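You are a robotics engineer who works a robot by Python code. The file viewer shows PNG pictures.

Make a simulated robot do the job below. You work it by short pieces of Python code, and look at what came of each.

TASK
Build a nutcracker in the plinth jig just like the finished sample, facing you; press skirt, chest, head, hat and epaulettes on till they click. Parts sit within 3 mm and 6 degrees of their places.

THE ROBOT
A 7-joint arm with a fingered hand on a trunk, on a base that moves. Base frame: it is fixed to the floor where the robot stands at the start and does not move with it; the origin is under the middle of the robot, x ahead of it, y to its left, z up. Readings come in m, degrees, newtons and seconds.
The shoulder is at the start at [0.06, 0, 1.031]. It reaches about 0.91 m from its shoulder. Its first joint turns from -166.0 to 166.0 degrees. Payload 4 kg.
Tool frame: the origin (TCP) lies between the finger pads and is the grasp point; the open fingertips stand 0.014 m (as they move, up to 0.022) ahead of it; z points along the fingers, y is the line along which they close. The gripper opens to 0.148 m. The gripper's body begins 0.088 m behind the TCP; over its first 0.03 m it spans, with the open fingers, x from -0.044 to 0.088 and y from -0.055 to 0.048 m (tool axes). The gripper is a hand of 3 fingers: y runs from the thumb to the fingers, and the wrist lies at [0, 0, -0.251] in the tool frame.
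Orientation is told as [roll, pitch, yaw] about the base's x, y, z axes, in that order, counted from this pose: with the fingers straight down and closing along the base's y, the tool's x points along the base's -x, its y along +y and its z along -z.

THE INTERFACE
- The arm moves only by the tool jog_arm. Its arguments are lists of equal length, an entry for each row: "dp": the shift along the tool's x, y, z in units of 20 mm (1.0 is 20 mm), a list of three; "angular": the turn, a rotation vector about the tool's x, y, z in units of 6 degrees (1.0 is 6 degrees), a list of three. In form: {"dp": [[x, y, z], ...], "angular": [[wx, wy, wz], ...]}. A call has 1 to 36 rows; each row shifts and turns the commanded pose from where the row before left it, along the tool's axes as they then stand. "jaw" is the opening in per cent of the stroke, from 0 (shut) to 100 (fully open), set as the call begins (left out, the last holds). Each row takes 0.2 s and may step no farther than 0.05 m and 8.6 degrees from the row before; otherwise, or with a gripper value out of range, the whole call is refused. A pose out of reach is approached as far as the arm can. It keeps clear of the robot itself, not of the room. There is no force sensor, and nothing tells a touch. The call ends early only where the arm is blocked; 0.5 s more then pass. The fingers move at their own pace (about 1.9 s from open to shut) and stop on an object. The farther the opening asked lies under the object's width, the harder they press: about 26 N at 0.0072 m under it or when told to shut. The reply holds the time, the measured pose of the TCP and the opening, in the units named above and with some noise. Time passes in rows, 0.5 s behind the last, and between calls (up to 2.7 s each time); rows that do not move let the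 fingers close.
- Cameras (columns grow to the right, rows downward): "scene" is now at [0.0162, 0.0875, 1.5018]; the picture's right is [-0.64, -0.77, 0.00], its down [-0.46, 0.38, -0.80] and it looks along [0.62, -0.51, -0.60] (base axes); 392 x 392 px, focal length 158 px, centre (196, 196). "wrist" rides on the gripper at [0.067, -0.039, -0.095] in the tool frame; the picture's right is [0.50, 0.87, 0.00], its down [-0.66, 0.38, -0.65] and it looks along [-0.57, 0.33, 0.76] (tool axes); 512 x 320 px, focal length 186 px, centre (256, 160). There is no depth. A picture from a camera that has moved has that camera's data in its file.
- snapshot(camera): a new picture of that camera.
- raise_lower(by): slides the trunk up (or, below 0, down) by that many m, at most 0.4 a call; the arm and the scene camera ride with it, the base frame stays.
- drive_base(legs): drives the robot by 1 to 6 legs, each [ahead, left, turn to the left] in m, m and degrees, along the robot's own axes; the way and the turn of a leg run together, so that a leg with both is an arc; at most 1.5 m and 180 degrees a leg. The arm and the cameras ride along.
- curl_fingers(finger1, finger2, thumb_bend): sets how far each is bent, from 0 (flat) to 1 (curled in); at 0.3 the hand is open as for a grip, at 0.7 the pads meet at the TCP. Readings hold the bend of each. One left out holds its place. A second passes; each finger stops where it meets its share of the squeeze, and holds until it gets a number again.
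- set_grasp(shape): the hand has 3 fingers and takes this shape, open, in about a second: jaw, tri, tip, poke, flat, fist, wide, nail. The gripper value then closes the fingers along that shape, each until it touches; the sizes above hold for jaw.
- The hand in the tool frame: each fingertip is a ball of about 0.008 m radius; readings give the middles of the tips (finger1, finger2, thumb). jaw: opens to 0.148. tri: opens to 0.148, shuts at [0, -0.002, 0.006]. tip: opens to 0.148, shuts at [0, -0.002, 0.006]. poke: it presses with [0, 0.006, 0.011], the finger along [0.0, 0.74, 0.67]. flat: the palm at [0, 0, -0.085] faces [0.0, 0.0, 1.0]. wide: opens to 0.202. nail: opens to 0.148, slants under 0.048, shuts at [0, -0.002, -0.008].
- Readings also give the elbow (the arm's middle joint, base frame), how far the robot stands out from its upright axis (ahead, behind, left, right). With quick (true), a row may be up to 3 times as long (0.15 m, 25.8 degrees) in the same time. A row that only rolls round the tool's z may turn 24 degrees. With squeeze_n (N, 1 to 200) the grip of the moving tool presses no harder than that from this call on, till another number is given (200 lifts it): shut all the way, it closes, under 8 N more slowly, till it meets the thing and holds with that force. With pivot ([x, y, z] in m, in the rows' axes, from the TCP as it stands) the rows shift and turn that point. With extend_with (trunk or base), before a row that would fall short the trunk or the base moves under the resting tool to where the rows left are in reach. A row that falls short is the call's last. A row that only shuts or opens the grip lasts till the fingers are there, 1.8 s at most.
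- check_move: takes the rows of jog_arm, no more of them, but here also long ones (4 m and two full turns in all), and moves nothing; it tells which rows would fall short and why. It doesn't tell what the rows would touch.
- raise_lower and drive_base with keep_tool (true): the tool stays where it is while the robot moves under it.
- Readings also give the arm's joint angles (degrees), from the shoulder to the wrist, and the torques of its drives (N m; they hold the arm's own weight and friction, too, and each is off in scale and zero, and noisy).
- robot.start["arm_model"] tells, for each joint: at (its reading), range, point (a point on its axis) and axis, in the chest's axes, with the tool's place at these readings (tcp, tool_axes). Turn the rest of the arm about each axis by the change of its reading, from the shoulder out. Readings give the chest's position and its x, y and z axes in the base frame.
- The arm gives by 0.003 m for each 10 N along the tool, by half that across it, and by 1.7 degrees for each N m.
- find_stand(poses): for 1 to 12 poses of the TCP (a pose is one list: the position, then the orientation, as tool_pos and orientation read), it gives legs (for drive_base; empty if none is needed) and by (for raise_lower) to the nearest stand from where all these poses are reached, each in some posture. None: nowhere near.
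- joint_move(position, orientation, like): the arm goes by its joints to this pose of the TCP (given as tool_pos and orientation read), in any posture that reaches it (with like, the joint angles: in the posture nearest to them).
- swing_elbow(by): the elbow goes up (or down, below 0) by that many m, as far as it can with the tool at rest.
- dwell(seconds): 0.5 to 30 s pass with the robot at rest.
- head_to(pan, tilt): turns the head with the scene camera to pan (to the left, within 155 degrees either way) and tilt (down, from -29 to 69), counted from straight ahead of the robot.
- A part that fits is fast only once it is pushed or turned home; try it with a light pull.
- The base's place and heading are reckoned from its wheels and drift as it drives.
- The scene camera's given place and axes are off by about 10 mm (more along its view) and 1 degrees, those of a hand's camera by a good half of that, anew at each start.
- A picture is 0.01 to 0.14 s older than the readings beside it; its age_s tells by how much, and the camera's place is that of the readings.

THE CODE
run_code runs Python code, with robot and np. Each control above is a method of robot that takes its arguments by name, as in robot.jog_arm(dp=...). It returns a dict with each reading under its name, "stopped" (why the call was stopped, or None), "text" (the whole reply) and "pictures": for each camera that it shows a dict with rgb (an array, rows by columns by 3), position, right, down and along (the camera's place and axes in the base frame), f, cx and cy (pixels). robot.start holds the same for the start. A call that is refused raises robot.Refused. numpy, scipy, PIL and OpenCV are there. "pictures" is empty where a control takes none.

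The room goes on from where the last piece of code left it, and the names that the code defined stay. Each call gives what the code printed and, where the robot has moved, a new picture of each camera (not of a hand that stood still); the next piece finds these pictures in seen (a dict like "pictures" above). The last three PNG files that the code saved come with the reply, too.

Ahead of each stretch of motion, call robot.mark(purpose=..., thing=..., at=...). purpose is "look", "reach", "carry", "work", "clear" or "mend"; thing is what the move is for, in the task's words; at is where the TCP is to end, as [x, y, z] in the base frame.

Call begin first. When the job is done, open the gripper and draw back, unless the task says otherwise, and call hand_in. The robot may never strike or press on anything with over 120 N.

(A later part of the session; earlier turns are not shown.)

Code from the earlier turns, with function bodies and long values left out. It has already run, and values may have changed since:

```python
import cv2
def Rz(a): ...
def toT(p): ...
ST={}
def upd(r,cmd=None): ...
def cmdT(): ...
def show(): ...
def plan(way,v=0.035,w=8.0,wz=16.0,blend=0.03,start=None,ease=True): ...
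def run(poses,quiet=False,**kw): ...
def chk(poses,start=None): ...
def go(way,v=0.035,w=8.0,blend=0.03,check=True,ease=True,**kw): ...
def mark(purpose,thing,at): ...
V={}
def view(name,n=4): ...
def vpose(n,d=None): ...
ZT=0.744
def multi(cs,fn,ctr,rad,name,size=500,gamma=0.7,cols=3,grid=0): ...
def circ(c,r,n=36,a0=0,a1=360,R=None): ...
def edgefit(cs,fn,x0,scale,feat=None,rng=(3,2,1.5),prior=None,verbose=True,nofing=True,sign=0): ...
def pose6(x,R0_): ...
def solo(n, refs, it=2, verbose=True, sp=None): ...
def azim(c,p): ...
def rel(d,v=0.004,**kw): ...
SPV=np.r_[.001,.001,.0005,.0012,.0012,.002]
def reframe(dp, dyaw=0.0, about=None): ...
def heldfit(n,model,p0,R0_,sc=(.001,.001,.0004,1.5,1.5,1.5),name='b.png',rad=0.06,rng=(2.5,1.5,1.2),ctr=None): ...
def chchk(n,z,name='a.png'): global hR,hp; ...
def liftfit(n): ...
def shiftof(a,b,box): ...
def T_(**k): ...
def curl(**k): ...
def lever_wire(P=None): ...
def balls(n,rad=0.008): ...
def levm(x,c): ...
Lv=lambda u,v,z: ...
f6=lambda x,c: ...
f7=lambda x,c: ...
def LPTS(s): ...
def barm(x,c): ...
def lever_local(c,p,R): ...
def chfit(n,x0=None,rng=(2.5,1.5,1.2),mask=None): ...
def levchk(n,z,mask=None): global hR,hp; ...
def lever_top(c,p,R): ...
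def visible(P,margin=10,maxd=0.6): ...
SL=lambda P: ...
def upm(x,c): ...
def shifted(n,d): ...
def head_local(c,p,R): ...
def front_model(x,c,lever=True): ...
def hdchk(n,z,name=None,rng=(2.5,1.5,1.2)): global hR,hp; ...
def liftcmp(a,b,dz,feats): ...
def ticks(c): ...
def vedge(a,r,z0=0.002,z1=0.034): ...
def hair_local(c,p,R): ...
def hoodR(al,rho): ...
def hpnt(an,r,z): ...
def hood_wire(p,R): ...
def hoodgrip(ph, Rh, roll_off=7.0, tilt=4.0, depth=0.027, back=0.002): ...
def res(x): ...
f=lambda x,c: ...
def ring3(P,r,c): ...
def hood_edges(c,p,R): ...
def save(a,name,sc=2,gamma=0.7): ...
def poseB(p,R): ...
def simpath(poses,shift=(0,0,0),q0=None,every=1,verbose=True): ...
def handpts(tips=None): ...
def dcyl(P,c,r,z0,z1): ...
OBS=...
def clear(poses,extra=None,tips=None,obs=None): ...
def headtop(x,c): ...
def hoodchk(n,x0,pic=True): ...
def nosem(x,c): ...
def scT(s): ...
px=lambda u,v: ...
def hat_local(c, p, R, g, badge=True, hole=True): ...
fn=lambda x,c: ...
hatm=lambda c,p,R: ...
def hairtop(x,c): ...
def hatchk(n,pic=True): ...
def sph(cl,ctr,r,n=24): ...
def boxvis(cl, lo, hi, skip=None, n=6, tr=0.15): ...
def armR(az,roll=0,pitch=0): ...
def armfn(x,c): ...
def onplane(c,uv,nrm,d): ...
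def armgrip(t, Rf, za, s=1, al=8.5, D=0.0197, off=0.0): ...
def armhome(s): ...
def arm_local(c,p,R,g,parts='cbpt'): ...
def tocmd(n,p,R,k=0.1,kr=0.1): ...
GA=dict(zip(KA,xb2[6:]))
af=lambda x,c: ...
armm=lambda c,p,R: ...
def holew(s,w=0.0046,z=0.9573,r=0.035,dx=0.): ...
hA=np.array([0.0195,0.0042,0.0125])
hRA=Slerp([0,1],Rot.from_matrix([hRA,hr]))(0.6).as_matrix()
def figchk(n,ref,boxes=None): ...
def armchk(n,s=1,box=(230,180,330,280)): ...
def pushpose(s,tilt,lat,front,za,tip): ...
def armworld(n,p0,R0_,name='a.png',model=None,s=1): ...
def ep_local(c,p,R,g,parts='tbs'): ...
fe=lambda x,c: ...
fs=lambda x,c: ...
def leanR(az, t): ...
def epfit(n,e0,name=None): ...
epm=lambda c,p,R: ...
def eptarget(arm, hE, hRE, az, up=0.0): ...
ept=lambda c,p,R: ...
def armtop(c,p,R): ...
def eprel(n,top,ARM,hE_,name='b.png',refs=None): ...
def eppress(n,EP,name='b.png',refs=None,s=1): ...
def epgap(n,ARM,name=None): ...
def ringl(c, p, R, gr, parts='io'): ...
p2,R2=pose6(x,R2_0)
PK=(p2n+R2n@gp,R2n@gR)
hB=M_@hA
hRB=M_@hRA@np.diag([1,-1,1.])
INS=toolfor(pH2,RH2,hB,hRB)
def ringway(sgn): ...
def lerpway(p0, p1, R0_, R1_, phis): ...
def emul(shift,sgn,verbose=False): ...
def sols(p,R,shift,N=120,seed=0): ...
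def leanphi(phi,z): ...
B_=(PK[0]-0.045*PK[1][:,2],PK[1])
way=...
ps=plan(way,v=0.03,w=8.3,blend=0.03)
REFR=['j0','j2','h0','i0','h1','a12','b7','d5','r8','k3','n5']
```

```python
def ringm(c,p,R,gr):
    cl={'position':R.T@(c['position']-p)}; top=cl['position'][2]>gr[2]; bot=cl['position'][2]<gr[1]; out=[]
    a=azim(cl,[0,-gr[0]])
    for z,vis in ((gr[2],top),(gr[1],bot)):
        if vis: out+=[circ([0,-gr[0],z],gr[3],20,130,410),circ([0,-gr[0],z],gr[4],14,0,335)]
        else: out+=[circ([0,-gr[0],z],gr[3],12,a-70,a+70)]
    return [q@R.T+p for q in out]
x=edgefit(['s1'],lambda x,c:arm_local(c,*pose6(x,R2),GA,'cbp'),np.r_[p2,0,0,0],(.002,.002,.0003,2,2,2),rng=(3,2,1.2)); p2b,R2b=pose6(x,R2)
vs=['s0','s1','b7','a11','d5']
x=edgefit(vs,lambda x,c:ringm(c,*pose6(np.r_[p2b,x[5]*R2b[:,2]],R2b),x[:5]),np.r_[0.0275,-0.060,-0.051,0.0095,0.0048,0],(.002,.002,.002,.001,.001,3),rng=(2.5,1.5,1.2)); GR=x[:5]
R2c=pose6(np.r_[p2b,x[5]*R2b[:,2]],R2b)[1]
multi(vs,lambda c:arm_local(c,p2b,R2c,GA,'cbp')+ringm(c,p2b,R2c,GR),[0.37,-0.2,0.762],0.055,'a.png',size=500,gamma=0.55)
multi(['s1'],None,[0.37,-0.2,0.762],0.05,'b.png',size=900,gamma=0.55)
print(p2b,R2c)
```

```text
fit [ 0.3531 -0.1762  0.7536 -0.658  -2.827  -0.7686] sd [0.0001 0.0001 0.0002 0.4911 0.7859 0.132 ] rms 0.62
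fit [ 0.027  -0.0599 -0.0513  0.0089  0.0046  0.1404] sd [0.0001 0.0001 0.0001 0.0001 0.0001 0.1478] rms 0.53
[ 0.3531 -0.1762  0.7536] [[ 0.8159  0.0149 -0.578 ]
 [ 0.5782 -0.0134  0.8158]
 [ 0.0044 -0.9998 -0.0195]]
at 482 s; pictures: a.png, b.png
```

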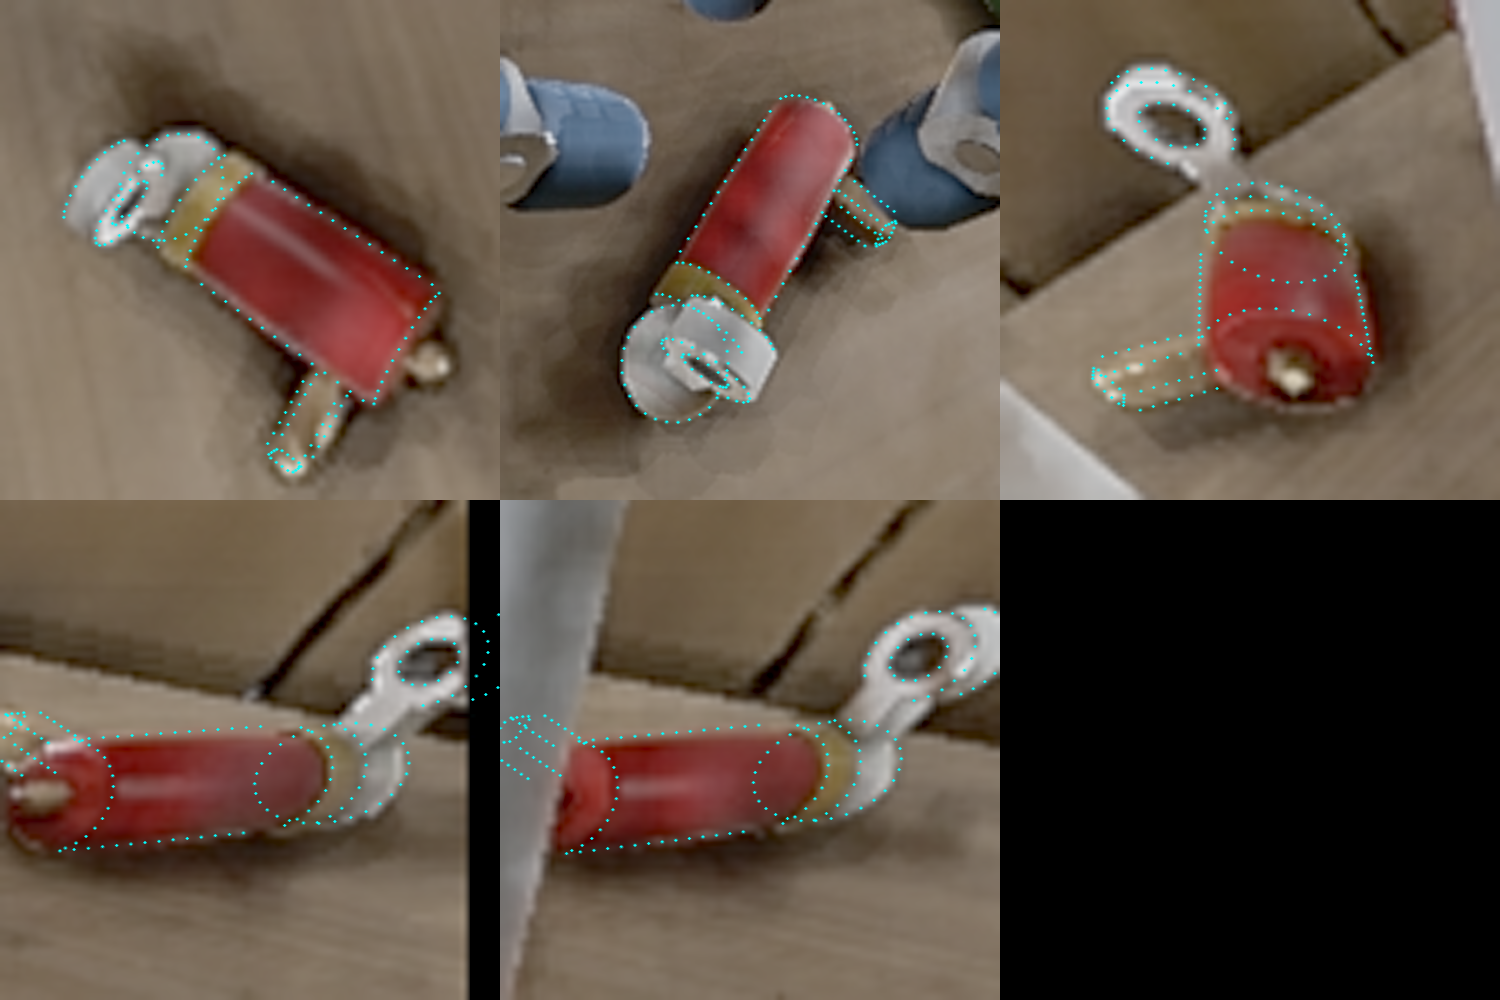

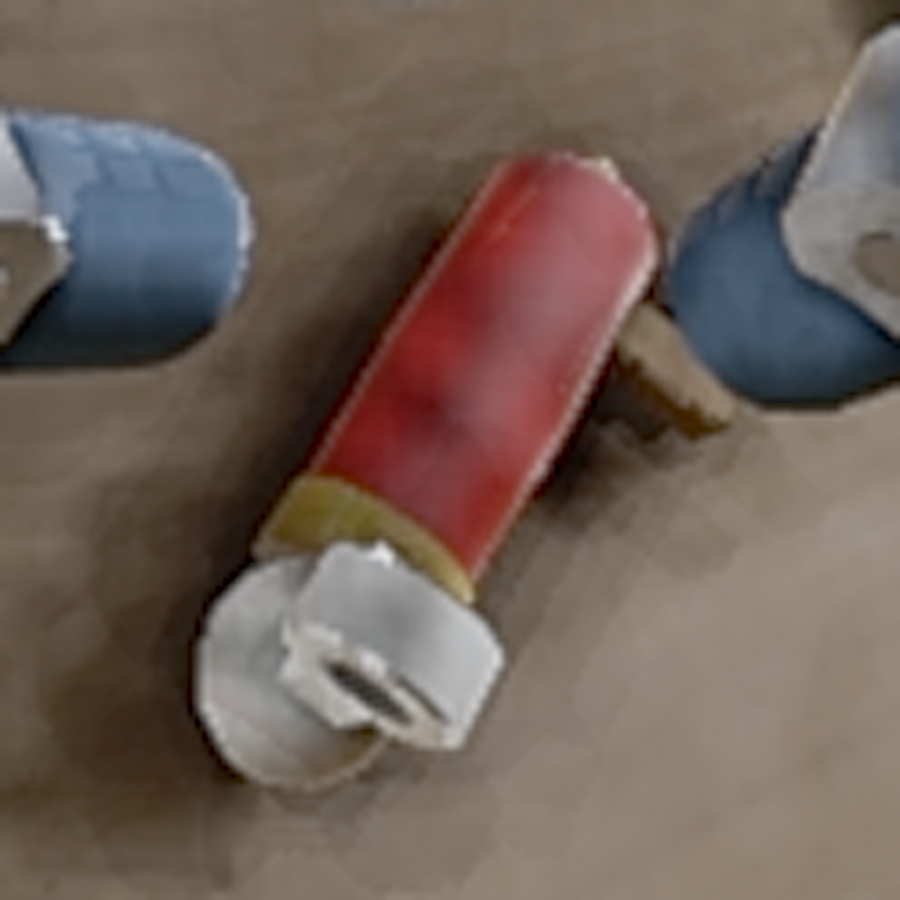

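```python
for n in ['o0','o1','o2','o3','o4','o5','o6','o7','o8','o9','o10','o11']:
    if n in V: r=V[n]['r']; print(n,np.round(vpose(n)[0],4),r['bend'],r['shape'],np.round(np.array(r['fingertips'])*1e3,1).tolist())
multi(['o2','o3','o4','o6','o8','o10'],None,None if False else [0,0,0],0.05,'a.png') if False else None
ims=[cv2.resize(V[n]['rgb'][90:290,156:356],(500,500),interpolation=cv2.INTER_CUBIC) for n in ['o2','o3','o5','o6','o8','o10'] if n in V]
save(np.vstack([np.hstack(ims[:3]),np.hstack(ims[3:6])]),'a.png',1,0.6)
```

```text
o0 [0.0808 0.4984 0.8044] [0.42, 0.42, 0.44] jaw [[51.2, 30.0, 6.3], [-51.7, 30.6, 5.9], [0.5, -60.3, 6.6]]
o1 [0.0956 0.4988 0.7733] [0.59, 0.59, 0.58] jaw [[25.3, 13.7, 5.7], [-25.7, 14.1, 5.7], [-0.4, -28.3, 5.9]]
o2 [0.0993 0.5033 0.7619] [0.59, 0.59, 0.58] jaw [[25.3, 13.7, 5.7], [-25.7, 14.1, 5.7], [-0.4, -30.5, 5.5]]
o3 [0.0985 0.5028 0.7632] [0.59, 0.59, 0.67] fingers [[25.4, 14.6, 5.4], [-25.1, 14.9, 6.4], [-0.2, -20.2, 10.8]]
o4 [0.0987 0.5035 0.8023] [0.57, 0.57, 0.69] fingers [[25.0, 20.0, 7.1], [-24.9, 21.1, 7.4], [-0.3, -10.6, 5.4]]
o5 [0.0986 0.5034 0.8022] [0.57, 0.57, 0.69] fingers [[25.0, 20.0, 7.1], [-24.9, 21.1, 7.4], [-0.3, -10.6, 5.4]]
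o6 [ 0.0462 -0.0501  0.9377] [0.57, 0.57, 0.68] fingers [[25.9, 20.2, 6.7], [-24.9, 21.1, 7.4], [-0.2, -8.9, 4.9]]
o7 [ 0.045  -0.0432  0.9367] [0.57, 0.57, 0.68] fingers [[25.9, 20.2, 6.7], [-24.9, 21.1, 7.4], [-0.2, -8.9, 4.9]]
o8 [ 0.0441 -0.0348  0.938 ] [0.57, 0.56, 0.68] fingers [[24.9, 20.4, 7.8], [-25.7, 20.9, 6.9], [-0.2, -8.9, 4.9]]
o9 [ 0.0439 -0.0349  0.938 ] [0.52, 0.52, 0.69] fingers [[34.7, 24.9, 7.5], [-34.0, 24.9, 7.4], [-0.2, -10.7, 6.8]]
o10 [ 0.036  -0.0321  0.9249] [0.51, 0.51, 0.68] fingers [[37.6, 21.3, 6.3], [-37.4, 21.1, 6.1], [-0.2, -10.7, 6.8]]
o11 [ 0.0195 -0.054   0.9364] [0.51, 0.51, 0.68] fingers [[38.6, 21.8, 5.9], [-37.4, 21.1, 6.1], [-0.2, -10.7, 6.8]]
at 482 s; pictures: a.png
```

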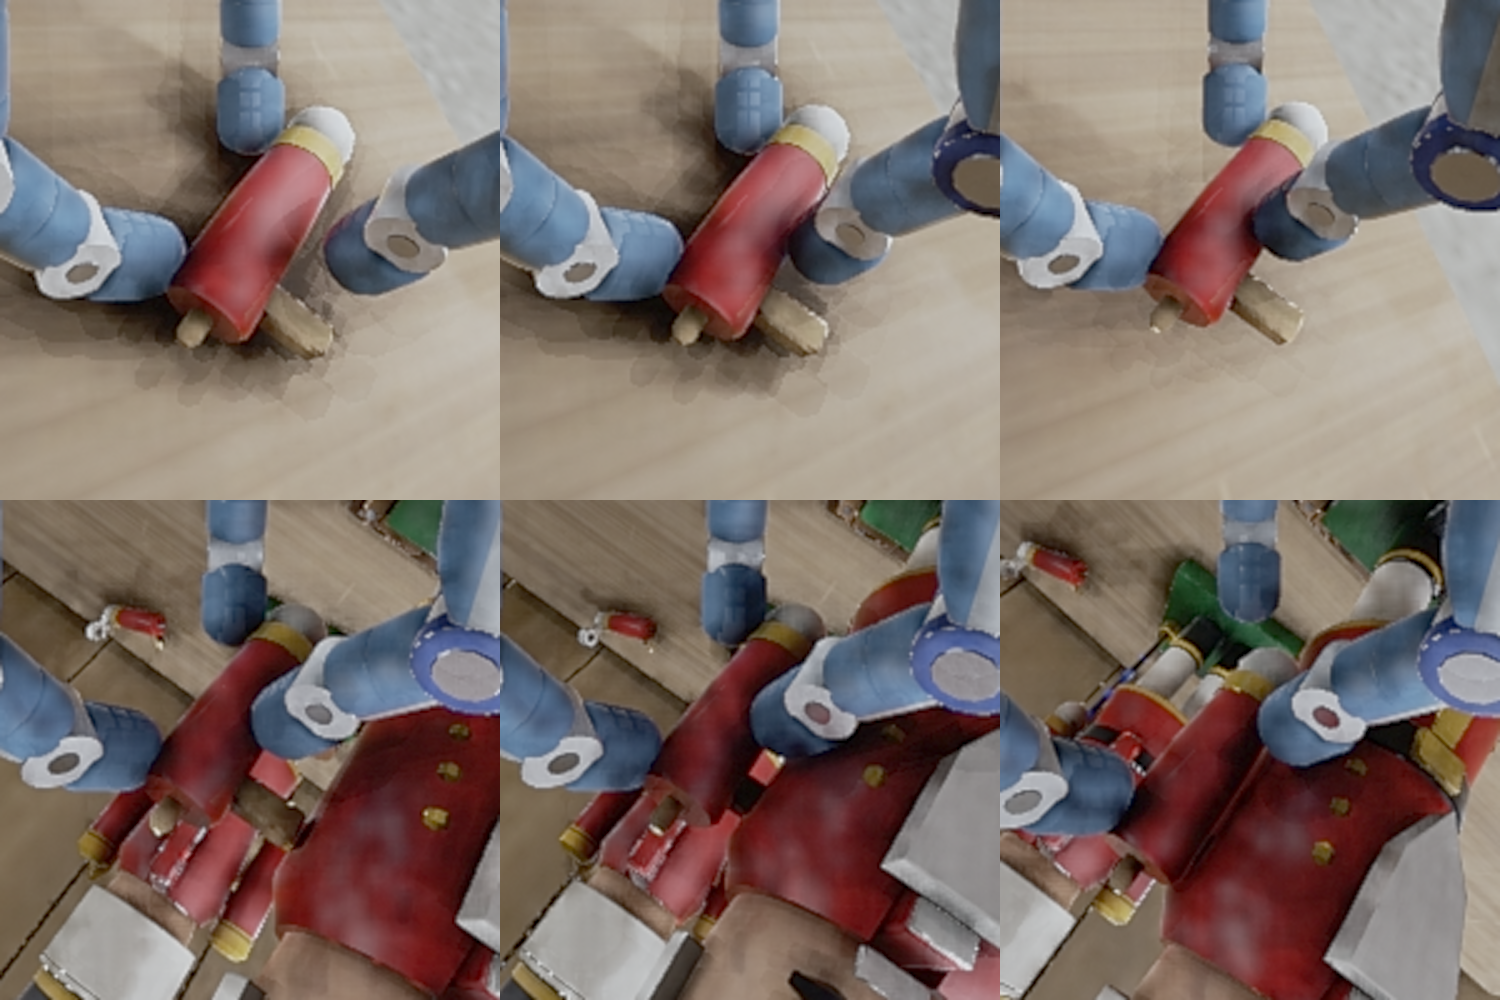

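```python
R2n=armR(125.3,180); p2n=np.r_[p2b[:2],ZT+0.0118]
gp,gR=armgrip(23,0.026,-0.0195,s=-1,al=9.5,D=0.0192)
PK=(p2n+R2n@gp,R2n@gR)
pc,Rc=tocmd('s1',PK[0]-0.008*PK[1][:,2],PK[1])
go([(pc,Rc)],v=0.012,squeeze_n=10)
view('s2',4); solo('s2',REFR+['s0','s1'],sp=SPV*3)
def armpick(n,name='a.png'):
    x=edgefit([n],lambda x,c:arm_local(c,*pose6(x,R2n),GA,'cb')+ringm(c,*pose6(x,R2n),GR),np.r_[p2n,0,0,0],(.002,.002,.0003,1,1,1),rng=(3,2,1.2)); p,R=pose6(x,R2n)
    pt,Rt=vpose(n); W=np.array(V[n]['r']['fingertips'])@Rt.T+pt
    print('tips in arm frame',np.round((W-p)@R2n*1e3,1).tolist(),'over table',np.round((W[:,2]-ZT)*1e3,1))
    multi([n],lambda c:arm_local(c,p,R,GA,'cbp')+ringm(c,p,R,GR)+[sph(c,t,0.007) for t in W],p-R[:,2]*0.025,0.06,name,size=900,gamma=0.55); return p,R
p_,R_=armpick('s2'); print(PK[0]-vpose('s2')[0])
```

```text
t 483.0 T [ 0.3552 -0.1988  0.7695] rpy [-22.7   0.  125.4] phi 155.4 err mm [ 0.3 -1.1  1.2] deg [-0.4   0.19  0.09] w 0.0384 stop None
  q [-19.0, 74.4, -51.9, 88.4, 96.4, 58.0, 72.6] tau [-0.23, -24.88, -3.94, -2.54, 0.46, 0.1, -0.07] bend [0.59, 0.59, 0.56]
s2 mount [ 0.0673 -0.0407 -0.0951] [-36.93 -21.35  57.42] | vs cmd [ 0.0679 -0.0416 -0.0963] [-37.21 -20.96  57.4 ]
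s2 matches [('i0', 9), ('a12', 13), ('b7', 6), ('d5', 14), ('r8', 6), ('k3', 9), ('n5', 8), ('s0', 14), ('s1', 25)] d [-0.6  -1.04  0.61] [-0.09 -0.1  -0.24] rms 0.29 pose [ 0.3554 -0.1994  0.7705]
fit [ 0.3533 -0.1764  0.7534 -1.4651 -0.3949  0.2987] sd [0.0001 0.0001 0.0002 0.1776 0.1998 0.1162] rms 0.71
tips in arm frame [[-22.8, -6.8, -44.8], [-22.1, -6.1, 4.9], [22.1, -24.1, -19.9]] over table [17.9 17.2 35.3]
[ 0.0014  0.0019 -0.009 ]
at 483 s; pictures: scene, wrist, a.png
```

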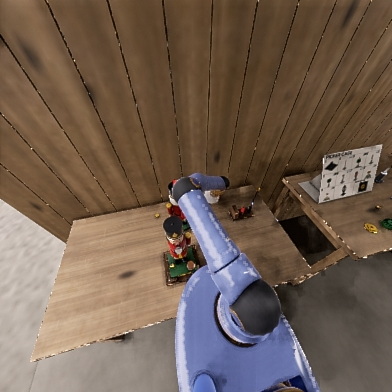

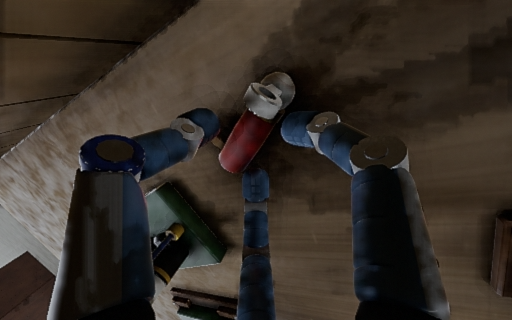

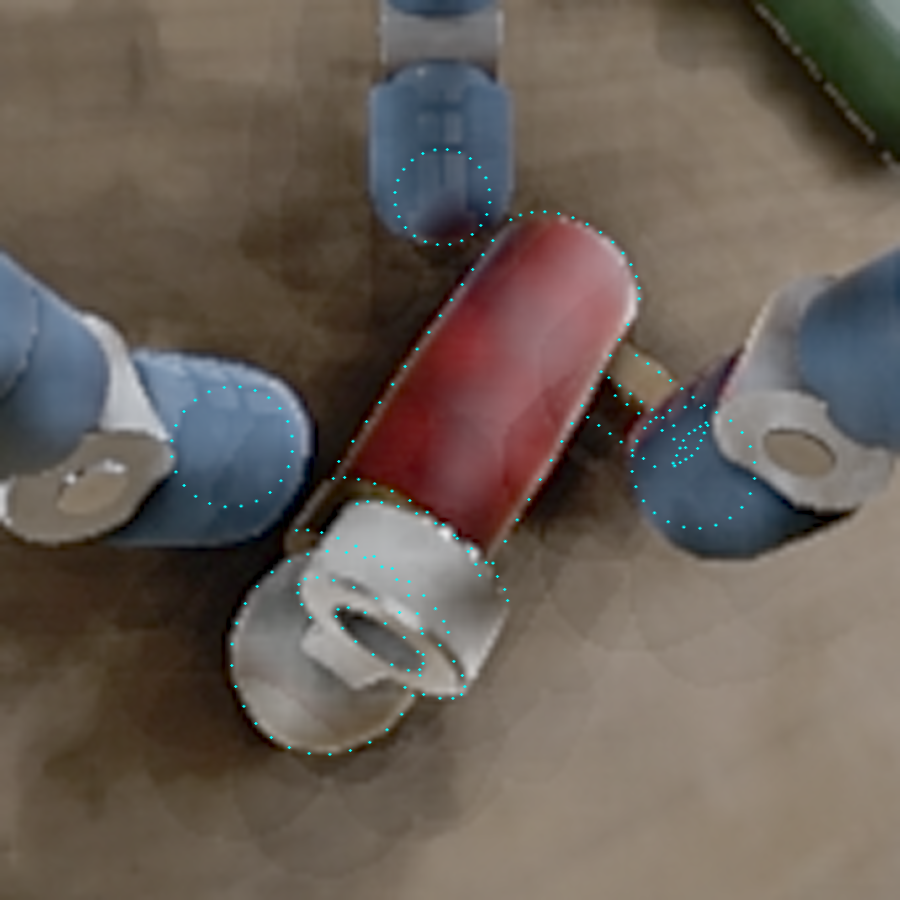

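```python
rel(R2n[:,0]*0.0034+R2n[:,2]*0.0003+[0,0,-0.0087],v=0.004)
view('s3',4); solo('s3',REFR+['s0','s1','s2'],sp=SPV*3,verbose=False); p_,R_=armpick('s3')
```

```text
t 484.3 T [ 0.359  -0.1987  0.7604] rpy [-22.7   0.  125.4] phi 155.4 err mm [ 1.4 -3.1  0.8] deg [-0.4   0.19  0.09] w 0.0384 stop None
  q [-18.7, 75.4, -51.1, 87.3, 96.9, 57.2, 72.7] tau [-0.37, -22.38, -3.42, -2.63, 0.25, 0.24, -0.05] bend [0.59, 0.59, 0.56]
s3 mount [ 0.0648 -0.0393 -0.0952] [-36.86 -21.3   57.4 ] | vs cmd [ 0.0678 -0.0399 -0.0962] [-37.14 -20.92  57.38]
fit [ 0.3532 -0.1761  0.7533 -1.2685 -0.6031  0.2793] sd [0.0001 0.0001 0.0002 0.1631 0.1876 0.1151] rms 0.77
tips in arm frame [[-20.1, 2.9, -44.9], [-19.0, 2.4, 4.2], [24.9, -15.0, -20.0]] over table [ 8.2  8.7 26. ]
at 484 s; pictures: scene, wrist, a.png
```

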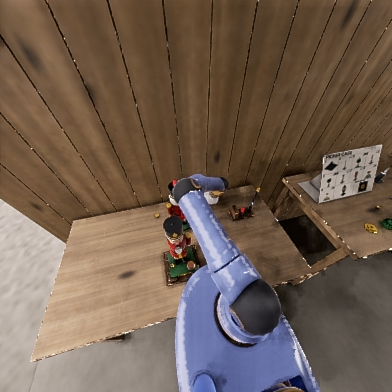

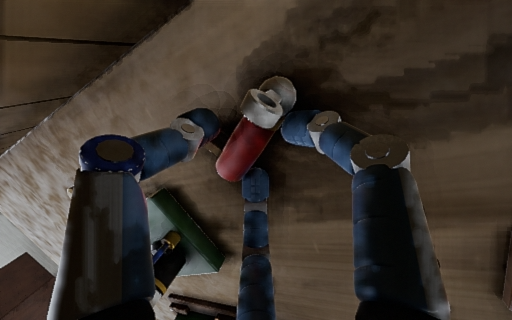

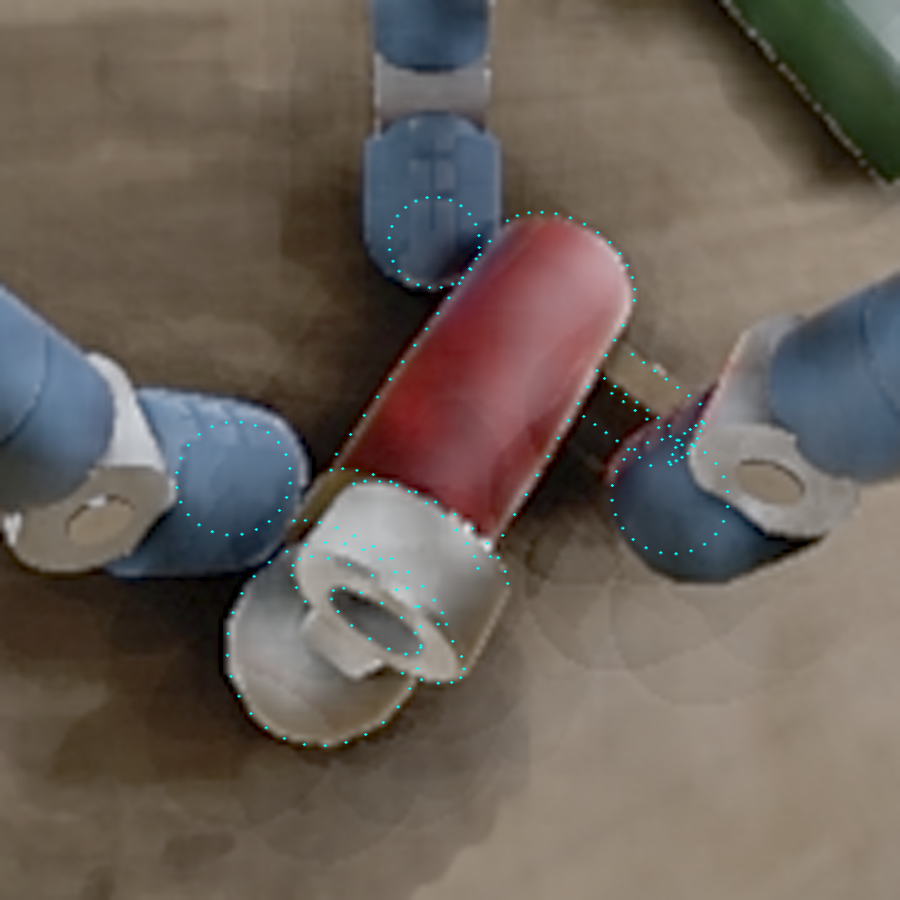

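```python
curl(thumb_bend=0.70)
view('s4',2)
mark('carry','ring arm',INS[0])
rel([-0.004,-0.003,0.042],v=0.008)
view('s5',6)
armm2=lambda c,p,R:arm_local(c,p,R,GA,'cb')+ringm(c,p,R,GR)
best=None
hB5,hRB5=heldfit('s5',armm2,hB,hRB,sc=(.002,.003,.002,4,3,3),name='a.png',rng=(5,3,2,1.2),ctr=[0.01,0,0.005])
print(hB5,hRB5,'tilt',np.degrees(np.arctan2(hRB5[2,0],-hRB5[1,0])))
```

```text
t 485.2 T [ 0.3578 -0.1974  0.7618] rpy [-22.7   0.1 125.4] phi 155.4 err mm [ 0.3 -1.9  2.2] deg [-0.48  0.13  0.09] w 0.0306 stop None
  q [-18.7, 75.4, -51.1, 87.3, 96.9, 57.2, 72.7] tau [0.01, -21.22, -3.28, -1.84, -0.18, 0.19, -0.01] bend [0.59, 0.59, 0.64]
  tips [[0.0238, 0.0145, 0.0059], [-0.0251, 0.014, 0.0061], [0.0, -0.024, 0.0087]] R [27.9 28.7 24. ]
s4 mount [ 0.0668 -0.0405 -0.0943] [-36.96 -21.4   57.45] | vs cmd [ 0.0679 -0.0414 -0.0967] [-37.2  -20.92  57.42]
t 487.1 T [ 0.3545 -0.2014  0.8024] rpy [-22.7   0.  125.4] phi 155.4 err mm [ 0.9 -2.9  0.8] deg [-0.4   0.19  0.09] w 0.0182 stop None
  q [-20.1, 70.7, -54.0, 90.4, 93.4, 59.7, 74.0] tau [0.11, -24.03, -4.14, -3.27, 0.35, 0.24, -0.03] bend [0.59, 0.59, 0.7]
s5 mount [ 0.0671 -0.0393 -0.0954] [-36.99 -21.29  57.4 ] | vs cmd [ 0.0696 -0.0396 -0.0965] [-37.27 -20.9   57.38]
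fit [-0.0183  0.0036  0.015  -1.0478  2.2925  1.0067] sd [0.0002 0.0002 0.0003 0.3787 0.1736 0.2219] rms 0.75
[-0.0183  0.0036  0.015 ] [[ 0.0301  0.0419 -0.9987]
 [-0.9395  0.3422 -0.014 ]
 [ 0.3412  0.9387  0.0496]] tilt 19.956864252129584
at 487 s; pictures: scene, wrist, a.png
```

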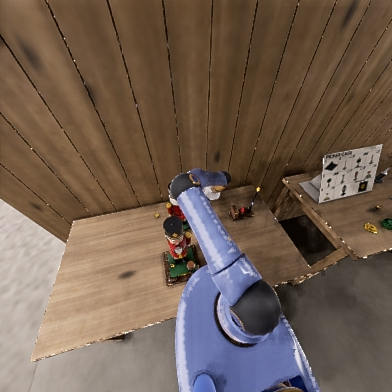

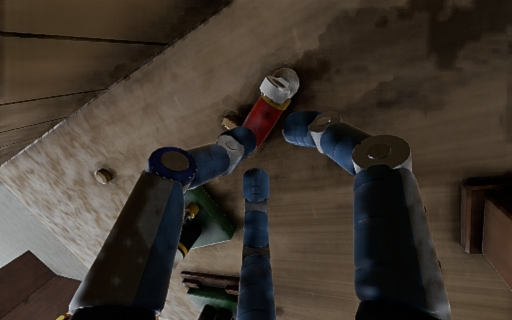

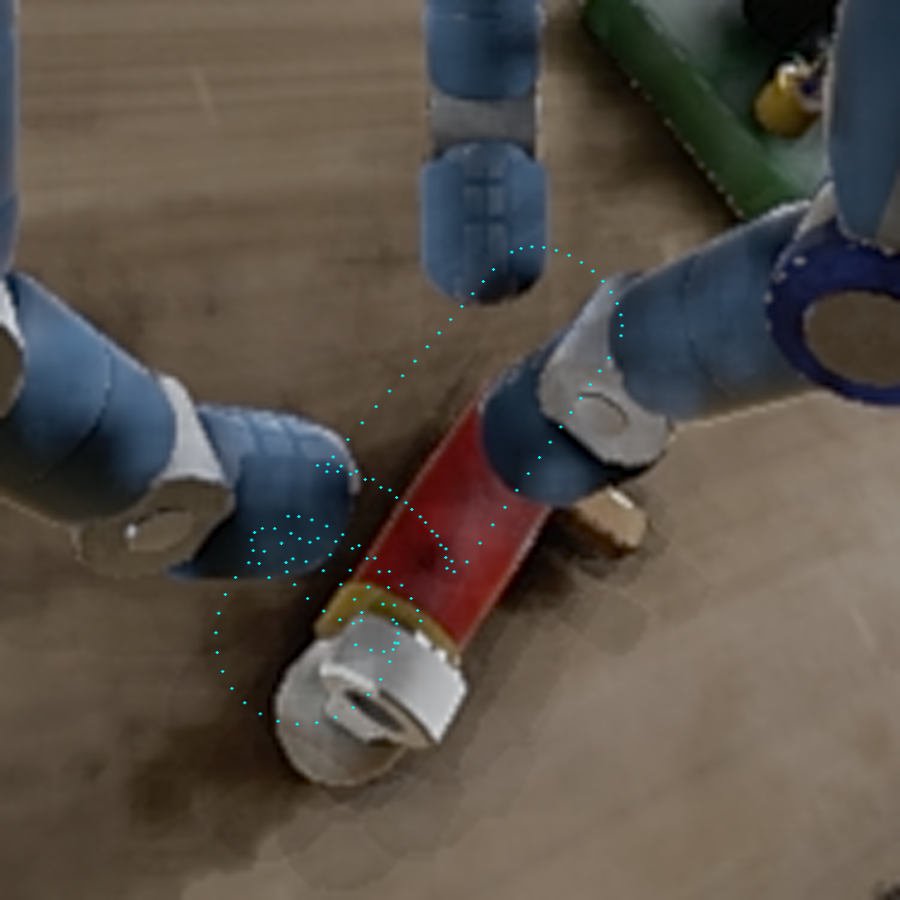

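```python
print(V['s4']['r']['fingertips'],V['s4']['r']['bend'],V['s4']['r']['time_s'],V['s4']['r']['joint torques'])
for n in ['o1','o2','o3','o4']: print(n,V[n]['r']['time_s'],V[n]['r']['joint torques'],V[n]['r']['fingertips'])
for n in ['s4','s5']:
    solo(n,REFR+['s0','s1','s2'],sp=SPV*3,verbose=False); p_,R_=armpick(n,name='a.png' if n=='s4' else 'b.png'); print(p_,R_)
```

```text
[[0.0238, 0.0145, 0.0059], [-0.0251, 0.014, 0.0061], [0.0, -0.024, 0.0087]] [0.59, 0.59, 0.64] 485.2 [0.01, -21.22, -3.28, -1.84, -0.18, 0.19, -0.01]
o1 349.6 [0.11, -19.24, 0.93, -2.06, -0.23, -0.53, -0.05] [[0.0253, 0.0137, 0.0057], [-0.0257, 0.0141, 0.0057], [-0.0004, -0.0283, 0.0059]]
o2 351.1 [-0.32, -19.48, 0.69, -2.13, -0.1, -0.51, -0.06] [[0.0253, 0.0137, 0.0057], [-0.0257, 0.0141, 0.0057], [-0.0004, -0.0305, 0.0055]]
o3 353.1 [-0.44, -18.16, 0.58, -1.06, 0.03, 0.26, -0.07] [[0.0254, 0.0146, 0.0054], [-0.0251, 0.0149, 0.0064], [-0.0002, -0.0202, 0.0108]]
o4 354.5 [-0.42, -19.32, 0.36, -2.58, -0.03, -0.45, -0.07] [[0.025, 0.02, 0.0071], [-0.0249, 0.0211, 0.0074], [-0.0003, -0.0106, 0.0054]]
fit [ 0.3529 -0.1765  0.7532 -1.5331 -0.5199  0.5543] sd [0.0001 0.0001 0.0002 0.1595 0.1918 0.1169] rms 0.74
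tips in arm frame [[-19.0, 2.1, -44.0], [-18.4, 2.3, 4.9], [17.7, -10.1, -20.2]] over table [ 8.8  8.6 21. ]
[ 0.3529 -0.1765  0.7532] [[ 0.8105  0.0092 -0.5856]
 [ 0.5856 -0.0267  0.8101]
 [-0.0082 -0.9996 -0.027 ]]
fit [ 0.3525 -0.1766  0.754  -1.3391  0.1807  0.4063] sd [0.0001 0.0001 0.0003 0.2189 0.2606 0.1871] rms 0.62
tips in arm frame [[-24.3, -37.5, -46.2], [-23.9, -38.2, 4.2], [-4.3, -46.2, -21.1]] over table [49.3 49.9 57.9]
[ 0.3525 -0.1766  0.754 ] [[ 0.812  -0.0031 -0.5837]
 [ 0.5834 -0.0234  0.8118]
 [-0.0161 -0.9997 -0.0172]]
at 487 s; pictures: a.png, b.png
```

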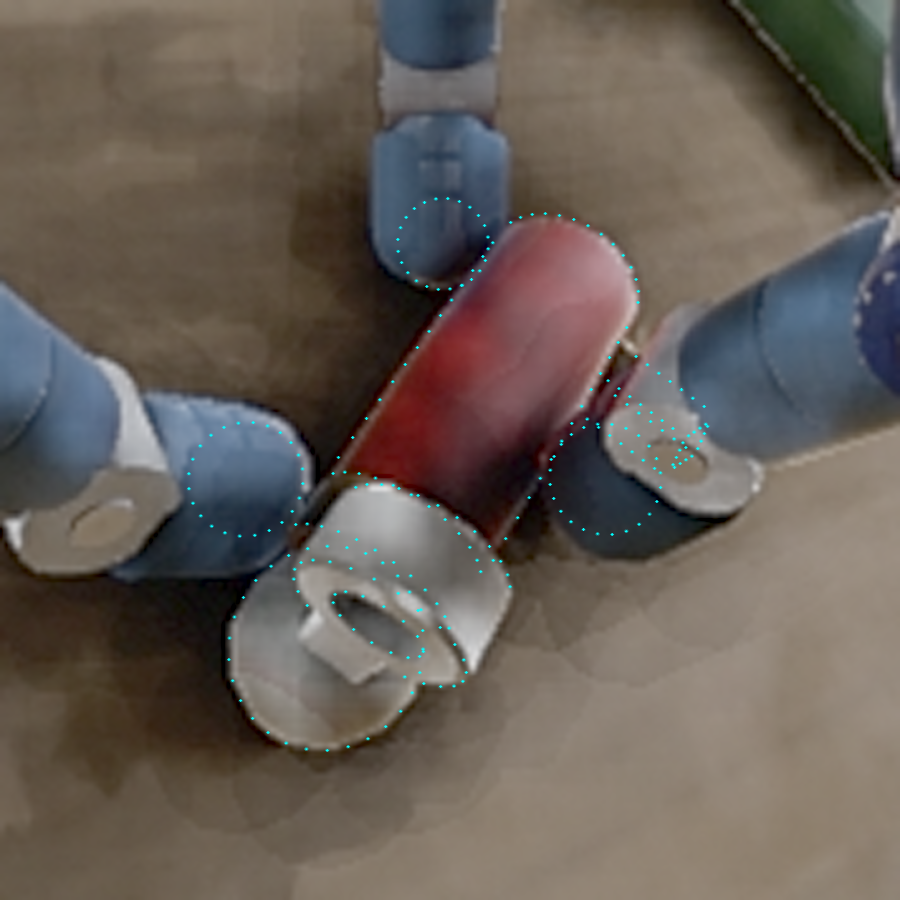

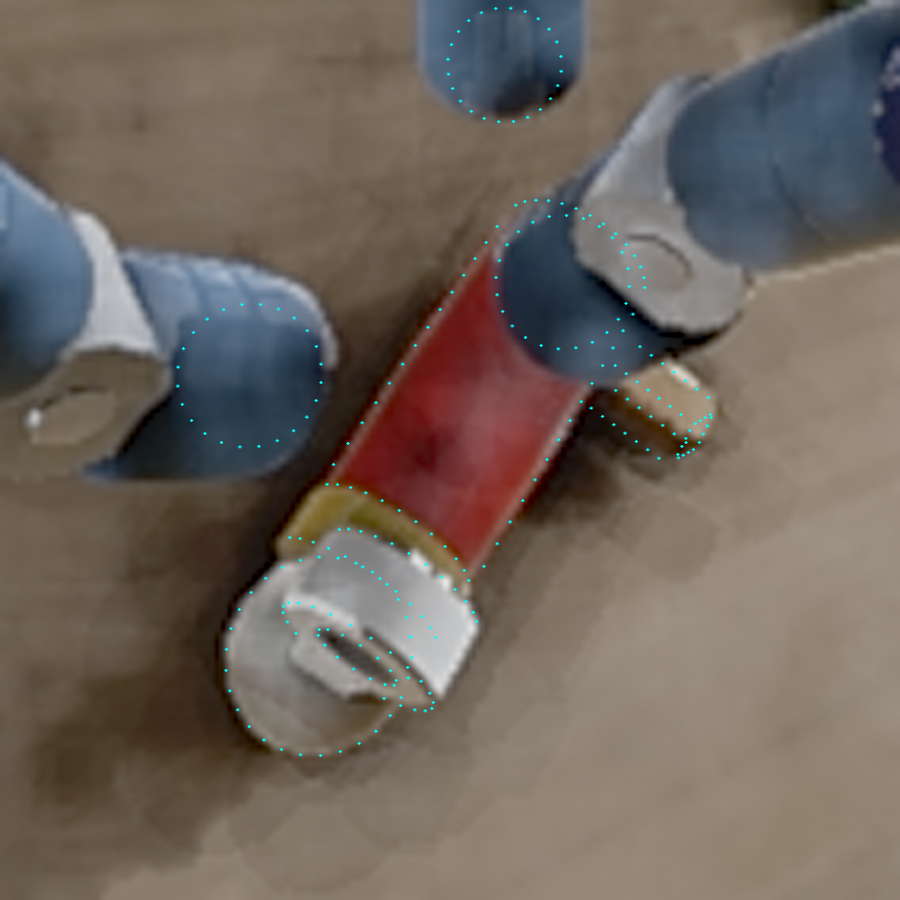

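```python
for n in ['o2','o3','o4']:
    g0,gR0=armgrip(23,0.029,-0.0195,s=1,al=9); h0=-gR0.T@g0; hR0=gR0.T
    if n=='o4': h0,hR0=hA,hRA
    h,hr=heldfit(n,lambda c,p,R:arm_local(c,p,R,GA,'cbpt'),h0,hR0,sc=(.002,.002,.002,3,3,3),name=None,rng=(3,2,1.2))
    W=(np.array(V[n]['r']['fingertips'])-h)@hr
    print(n,np.round(h*1e3,1),'tilt',round(np.degrees(np.arctan2(hr[2,0],-hr[1,0])),1),'tips in arm',np.round(W*1e3,1).tolist(),'D',np.round(np.linalg.norm(W[:,:2],axis=1)*1e3,1))
for n in ['s3','s4']:
    g0,gR0=armgrip(23,0.029,-0.0195,s=-1,al=9); h0=-gR0.T@g0; hR0=gR0.T
    h,hr=heldfit(n,armm2,h0,hR0,sc=(.002,.002,.002,3,3,3),name=None,rng=(3,2,1.2))
    W=(np.array(V[n]['r']['fingertips'])-h)@hr
    print(n,np.round(h*1e3,1),'tilt',round(np.degrees(np.arctan2(hr[2,0],-hr[1,0])),1),'tips in arm',np.round(W*1e3,1).tolist(),'D',np.round(np.linalg.norm(W[:,:2],axis=1)*1e3,1))
```

```text
fit [ 0.0194 -0.0042  0.0104  1.6588 -0.4419  0.1258] sd [0.0001 0.0001 0.0003 0.5855 0.2165 0.1142] rms 0.57
o2 [19.4 -4.2 10.4] tilt 21.3 tips in arm [[-18.4, -2.1, 5.9], [-18.7, -2.7, -45.1], [22.7, 14.0, -19.8]] D [18.5 18.9 26.7]
fit [ 0.0196 -0.0028  0.0104  2.2275 -0.3263 -0.0242] sd [0.0001 0.0001 0.0003 0.5622 0.2267 0.1217] rms 0.57
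o3 [19.6 -2.8 10.4] tilt 20.8 tips in arm [[-18.0, -1.5, 5.8], [-17.8, -2.8, -44.7], [16.5, 5.7, -19.8]] D [18.1 18.1 17.4]
fit [ 0.0184  0.0047  0.0137 -1.3147 -0.7685  0.3961] sd [0.0002 0.0001 0.0003 0.7526 0.2584 0.1707] rms 0.64
o4 [18.4  4.7 13.7] tilt 20.3 tips in arm [[-16.6, 1.0, 6.6], [-17.6, -0.9, -43.2], [11.5, 12.6, -19.0]] D [16.6 17.6 17. ]
fit [-0.0207 -0.0048  0.0116  3.3492 -0.6654 -0.125 ] sd [0.0001 0.0001 0.0002 0.3206 0.1311 0.1158] rms 0.63
s3 [-20.7  -4.8  11.6] tilt 19.6 tips in arm [[-20.5, 0.5, -45.2], [-19.2, 0.4, 3.9], [25.5, -14.8, -20.5]] D [20.5 19.2 29.4]
fit [-0.0204 -0.0037  0.0116 -0.2658  1.0891 -1.0935] sd [0.0001 0.0001 0.0002 0.2384 0.109  0.1107] rms 0.65
s4 [-20.4  -3.7  11.6] tilt 23.3 tips in arm [[-19.4, 3.1, -43.9], [-18.4, 1.8, 5.0], [17.3, -10.2, -20.8]] D [19.6 18.5 20.1]
at 487 s; pictures: none, as the robot has not moved
```

```python
mark('mend','ring arm',PK[0])
curl(thumb_bend=0.58)
c3=V['s3']; pc=toT(c3['cp'])+R2n[:,0]*0.0008+[0,0,0.0004]
go([(pc-0.012*PK[1][:,2],None),(pc,None)],v=0.007,blend=0.005)
print(ST['r']['fingertips'])
curl(thumb_bend=0.70)
r=robot.dwell(seconds=0.8); upd(r,(ST['cp'],ST['cR'])); show(); print(r['fingertips'])
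def inhand(n,h0,hR0,name='a.png',sc=(.002,.002,.002,3,3,3),rng=(3,2,1.2)):
    h,hr=heldfit(n,armm2,h0,hR0,sc=sc,name=name,rng=rng,ctr=[0.008,0,0.005])
    W=(np.array(V[n]['r']['fingertips'])-h)@hr
    print(n,np.round(h*1e3,1),'tilt',round(np.degrees(np.arctan2(hr[2,0],-hr[1,0])),1),'axis',np.round(hr[:,2],3),'tips in arm',np.round(W*1e3,1).tolist(),'D',np.round(np.linalg.norm(W[:,:2],axis=1)*1e3,1)); return h,hr
view('s6',4); h6,hr6=inhand('s6',h0,hR0)
```

```text
t 488.4 T [ 0.3546 -0.2015  0.8023] rpy [-22.7   0.  125.4] phi 155.4 err mm [ 1.  -3.   0.7] deg [-0.4   0.19  0.09] w 0.0306 stop None
  q [-20.1, 70.8, -54.0, 90.3, 93.5, 59.7, 74.0] tau [-0.18, -24.1, -4.11, -3.03, 0.33, 0.22, -0.04] bend [0.59, 0.59, 0.6]
  tips [[0.0253, 0.0145, 0.0067], [-0.0251, 0.014, 0.0061], [0.0007, -0.0239, 0.0052]] R [29.2 28.7 23.9]
t 490.3 T [ 0.3586 -0.1966  0.7599] rpy [-22.7   0.  125.4] phi 155.4 err mm [ 0.4 -1.5 -0.1] deg [-0.4   0.19  0.09] w 0.0375 stop None
  q [-18.8, 75.5, -51.4, 87.1, 96.9, 57.5, 73.0] tau [-0.26, -24.9, -3.96, -2.41, 0.43, 0.07, -0.06] bend [0.59, 0.59, 0.57]
[[0.0253, 0.0145, 0.0067], [-0.0251, 0.014, 0.0061], [-0.0007, -0.0315, 0.0059]]
t 491.6 T [ 0.3589 -0.1964  0.7604] rpy [-22.7   0.  125.4] phi 155.4 err mm [ 0.7 -1.3  0.4] deg [-0.4   0.19  0.09] w 0.0286 stop None
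  q [-18.8, 75.5, -51.4, 87.2, 97.0, 57.5, 72.9] tau [0.12, -23.54, -3.85, -1.87, 0.08, 0.08, -0.06] bend [0.59, 0.59, 0.66]
  tips [[0.0254, 0.0145, 0.0064], [-0.0239, 0.0137, 0.0058], [0.0005, -0.0214, 0.0085]] R [29.2 27.5 21.4]
t 492.4 T [ 0.3588 -0.1975  0.7619] rpy [-22.9   0.  125.3] phi 155.3 err mm [ 0.6 -2.4  1.9] deg [-0.28  0.03 -0.01] w 0.0275 stop None
  q [-18.8, 75.4, -51.4, 87.3, 97.0, 57.6, 72.9] tau [0.06, -21.73, -3.56, -2.11, -0.05, -0.06, -0.05] bend [0.59, 0.59, 0.67]
[[0.0243, 0.0143, 0.0068], [-0.0248, 0.0142, 0.0063], [0.0002, -0.021, 0.0095]]
s6 mount [ 0.0664 -0.0413 -0.095 ] [-36.94 -21.24  57.4 ] | vs cmd [ 0.0683 -0.0416 -0.0973] [-37.01 -20.95  57.43]
fit [-0.0211 -0.0027  0.0126 -5.7566 -0.2549  0.2747] sd [0.0001 0.0001 0.0002 0.3543 0.1262 0.1123] rms 0.62
s6 [-21.1  -2.7  12.6] tilt 28.8 axis [-1.    -0.005 -0.004] tips in arm [[-17.6, 2.8, -45.5], [-17.9, 2.6, 3.6], [14.6, -11.7, -21.2]] D [17.8 18.  18.7]
at 492 s; pictures: scene, wrist, a.png
```

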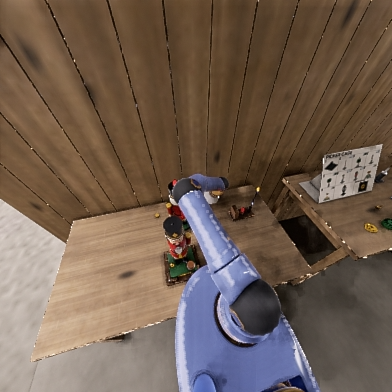

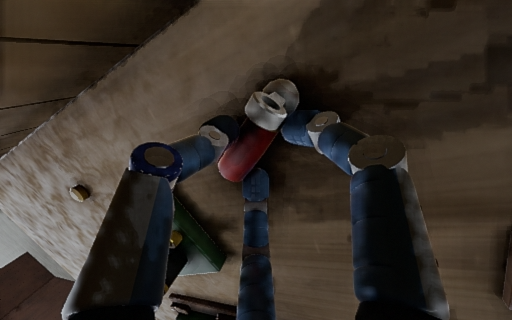

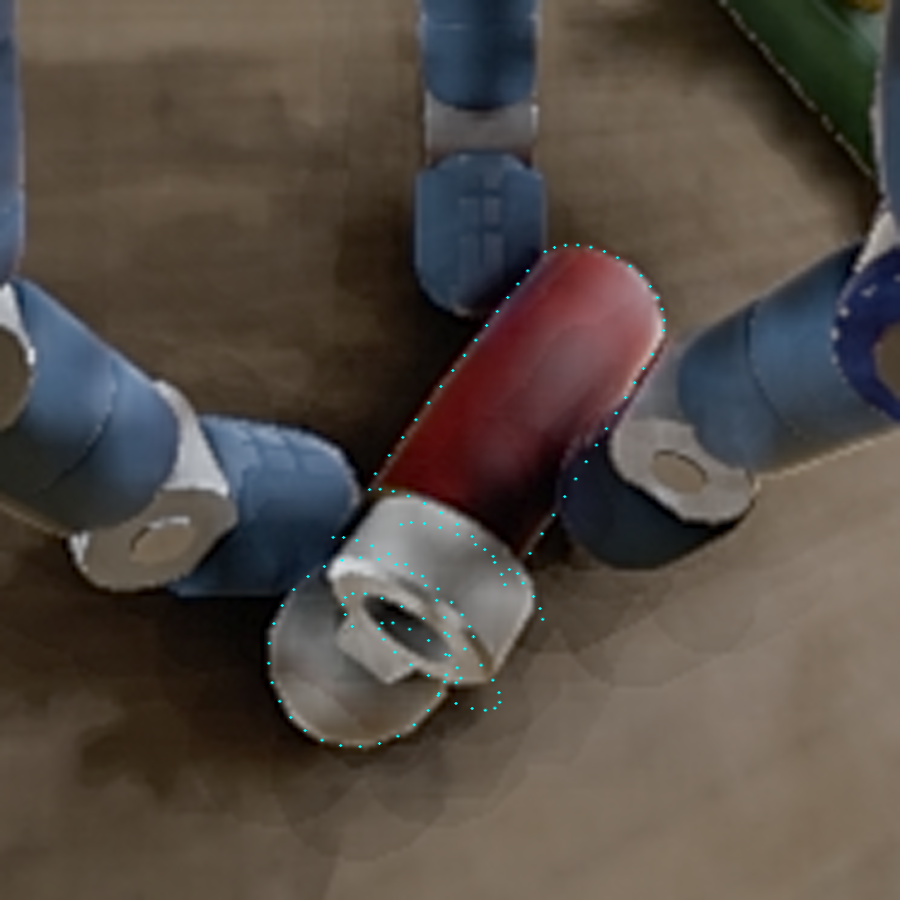

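```python
mark('carry','ring arm',INS[0])
p0,Rc=cmdT()
run([(p0+[0,0,dz],Rc) for dz in (0.001,0.0025,0.004,0.006,0.009,0.014,0.022,0.031,0.038)])
print(ST['r']['fingertips'])
view('s7',6); hB7,hRB7=inhand('s7',hB,hRB,sc=(.002,.003,.002,5,3,3),rng=(5,3,2,1.2))
```

```text
t 494.6 T [ 0.3584 -0.1975  0.7988] rpy [-22.7   0.  125.3] phi 155.3 err mm [ 0.2 -2.4  0.8] deg [-0.4   0.19 -0.01] w 0.0262 stop None
  q [-19.9, 71.0, -53.2, 89.5, 93.2, 58.9, 74.6] tau [0.14, -23.78, -4.03, -3.38, 0.32, 0.29, -0.01] bend [0.59, 0.59, 0.68]
[[0.0244, 0.0141, 0.0061], [-0.0261, 0.0142, 0.0047], [0.0004, -0.0186, 0.01]]
s7 mount [ 0.067  -0.0398 -0.0946] [-36.88 -21.36  57.31] | vs cmd [ 0.0687 -0.0397 -0.0958] [-37.13 -20.97  57.39]
fit [-0.018   0.0001  0.0126 -2.2133  2.4593  3.5114] sd [0.0002 0.0001 0.0003 0.3094 0.1644 0.1622] rms 0.71
s7 [-18.    0.1  12.6] tilt 21.1 axis [-0.997 -0.057  0.053] tips in arm [[-12.2, 0.3, -43.4], [-16.5, -2.5, 6.8], [17.8, -8.6, -17.4]] D [12.3 16.7 19.8]
at 495 s; pictures: scene, wrist, a.png
```

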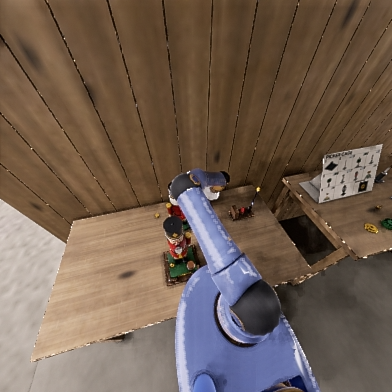

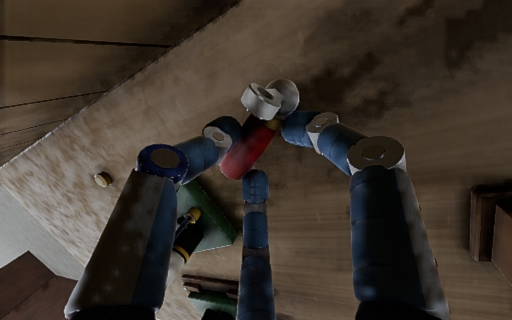

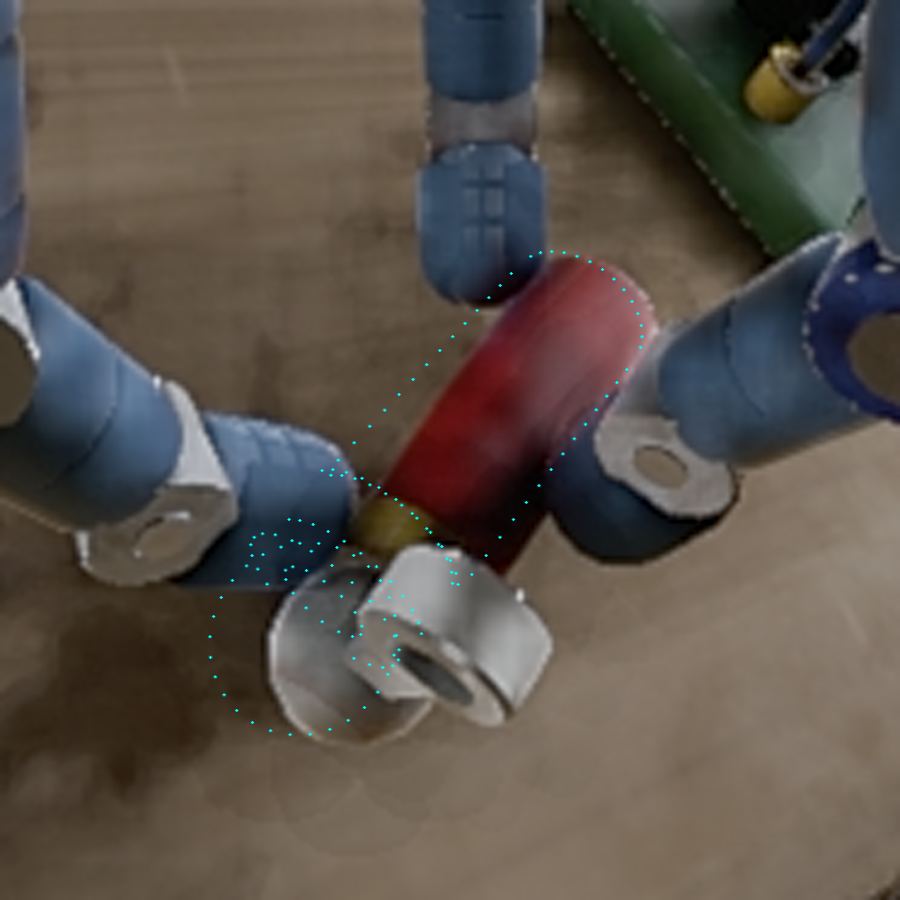

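```python
hs,hrs=np.array([-0.0208,-0.003,0.0135]),None
for roll in (8,14,20):
    hr0=hR0@Rz(roll)
    print('roll',roll,'tilt0',np.degrees(np.arctan2(hr0[2,0],-hr0[1,0])))
    h,hr=inhand('s7',hs,hr0,name='a.png' if roll==14 else None,sc=(.001,.001,.0015,5,2,2),rng=(3,2,1.2))
    if roll==14: hB7,hRB7=h,hr
```

```text
roll 8 tilt0 31.000000000000007
fit [-0.0214 -0.0024  0.0157 -1.5725 -0.0684  0.8022] sd [0.0001 0.0001 0.0002 0.2973 0.127  0.134 ] rms 0.76
s7 [-21.4  -2.4  15.7] tilt 32.6 axis [-1.    -0.014 -0.001] tips in arm [[-18.6, 0.5, -46.0], [-20.0, -0.2, 4.5], [10.8, -13.7, -21.5]] D [18.6 20.  17.4]
roll 14 tilt0 37.0
fit [-0.0213 -0.0025  0.0156  3.8945  0.0469  0.8016] sd [0.0001 0.0001 0.0002 0.2731 0.1305 0.133 ] rms 0.72
s7 [-21.3  -2.5  15.6] tilt 33.1 axis [-1.    -0.014  0.   ] tips in arm [[-18.5, 0.8, -45.9], [-20.0, 0.1, 4.6], [10.7, -13.6, -21.5]] D [18.6 20.  17.3]
roll 20 tilt0 43.0
fit [-0.0214 -0.0024  0.0157 -0.0002 -0.0968  0.6587] sd [0.0001 0.0001 0.0002 0.3768 0.1576 0.1288] rms 0.72
s7 [-21.4  -2.4  15.7] tilt 43.0 axis [-1.    -0.011 -0.002] tips in arm [[-18.2, 3.8, -46.0], [-19.6, 3.3, 4.5], [8.2, -15.4, -21.6]] D [18.6 19.9 17.4]
at 495 s; pictures: a.png
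```

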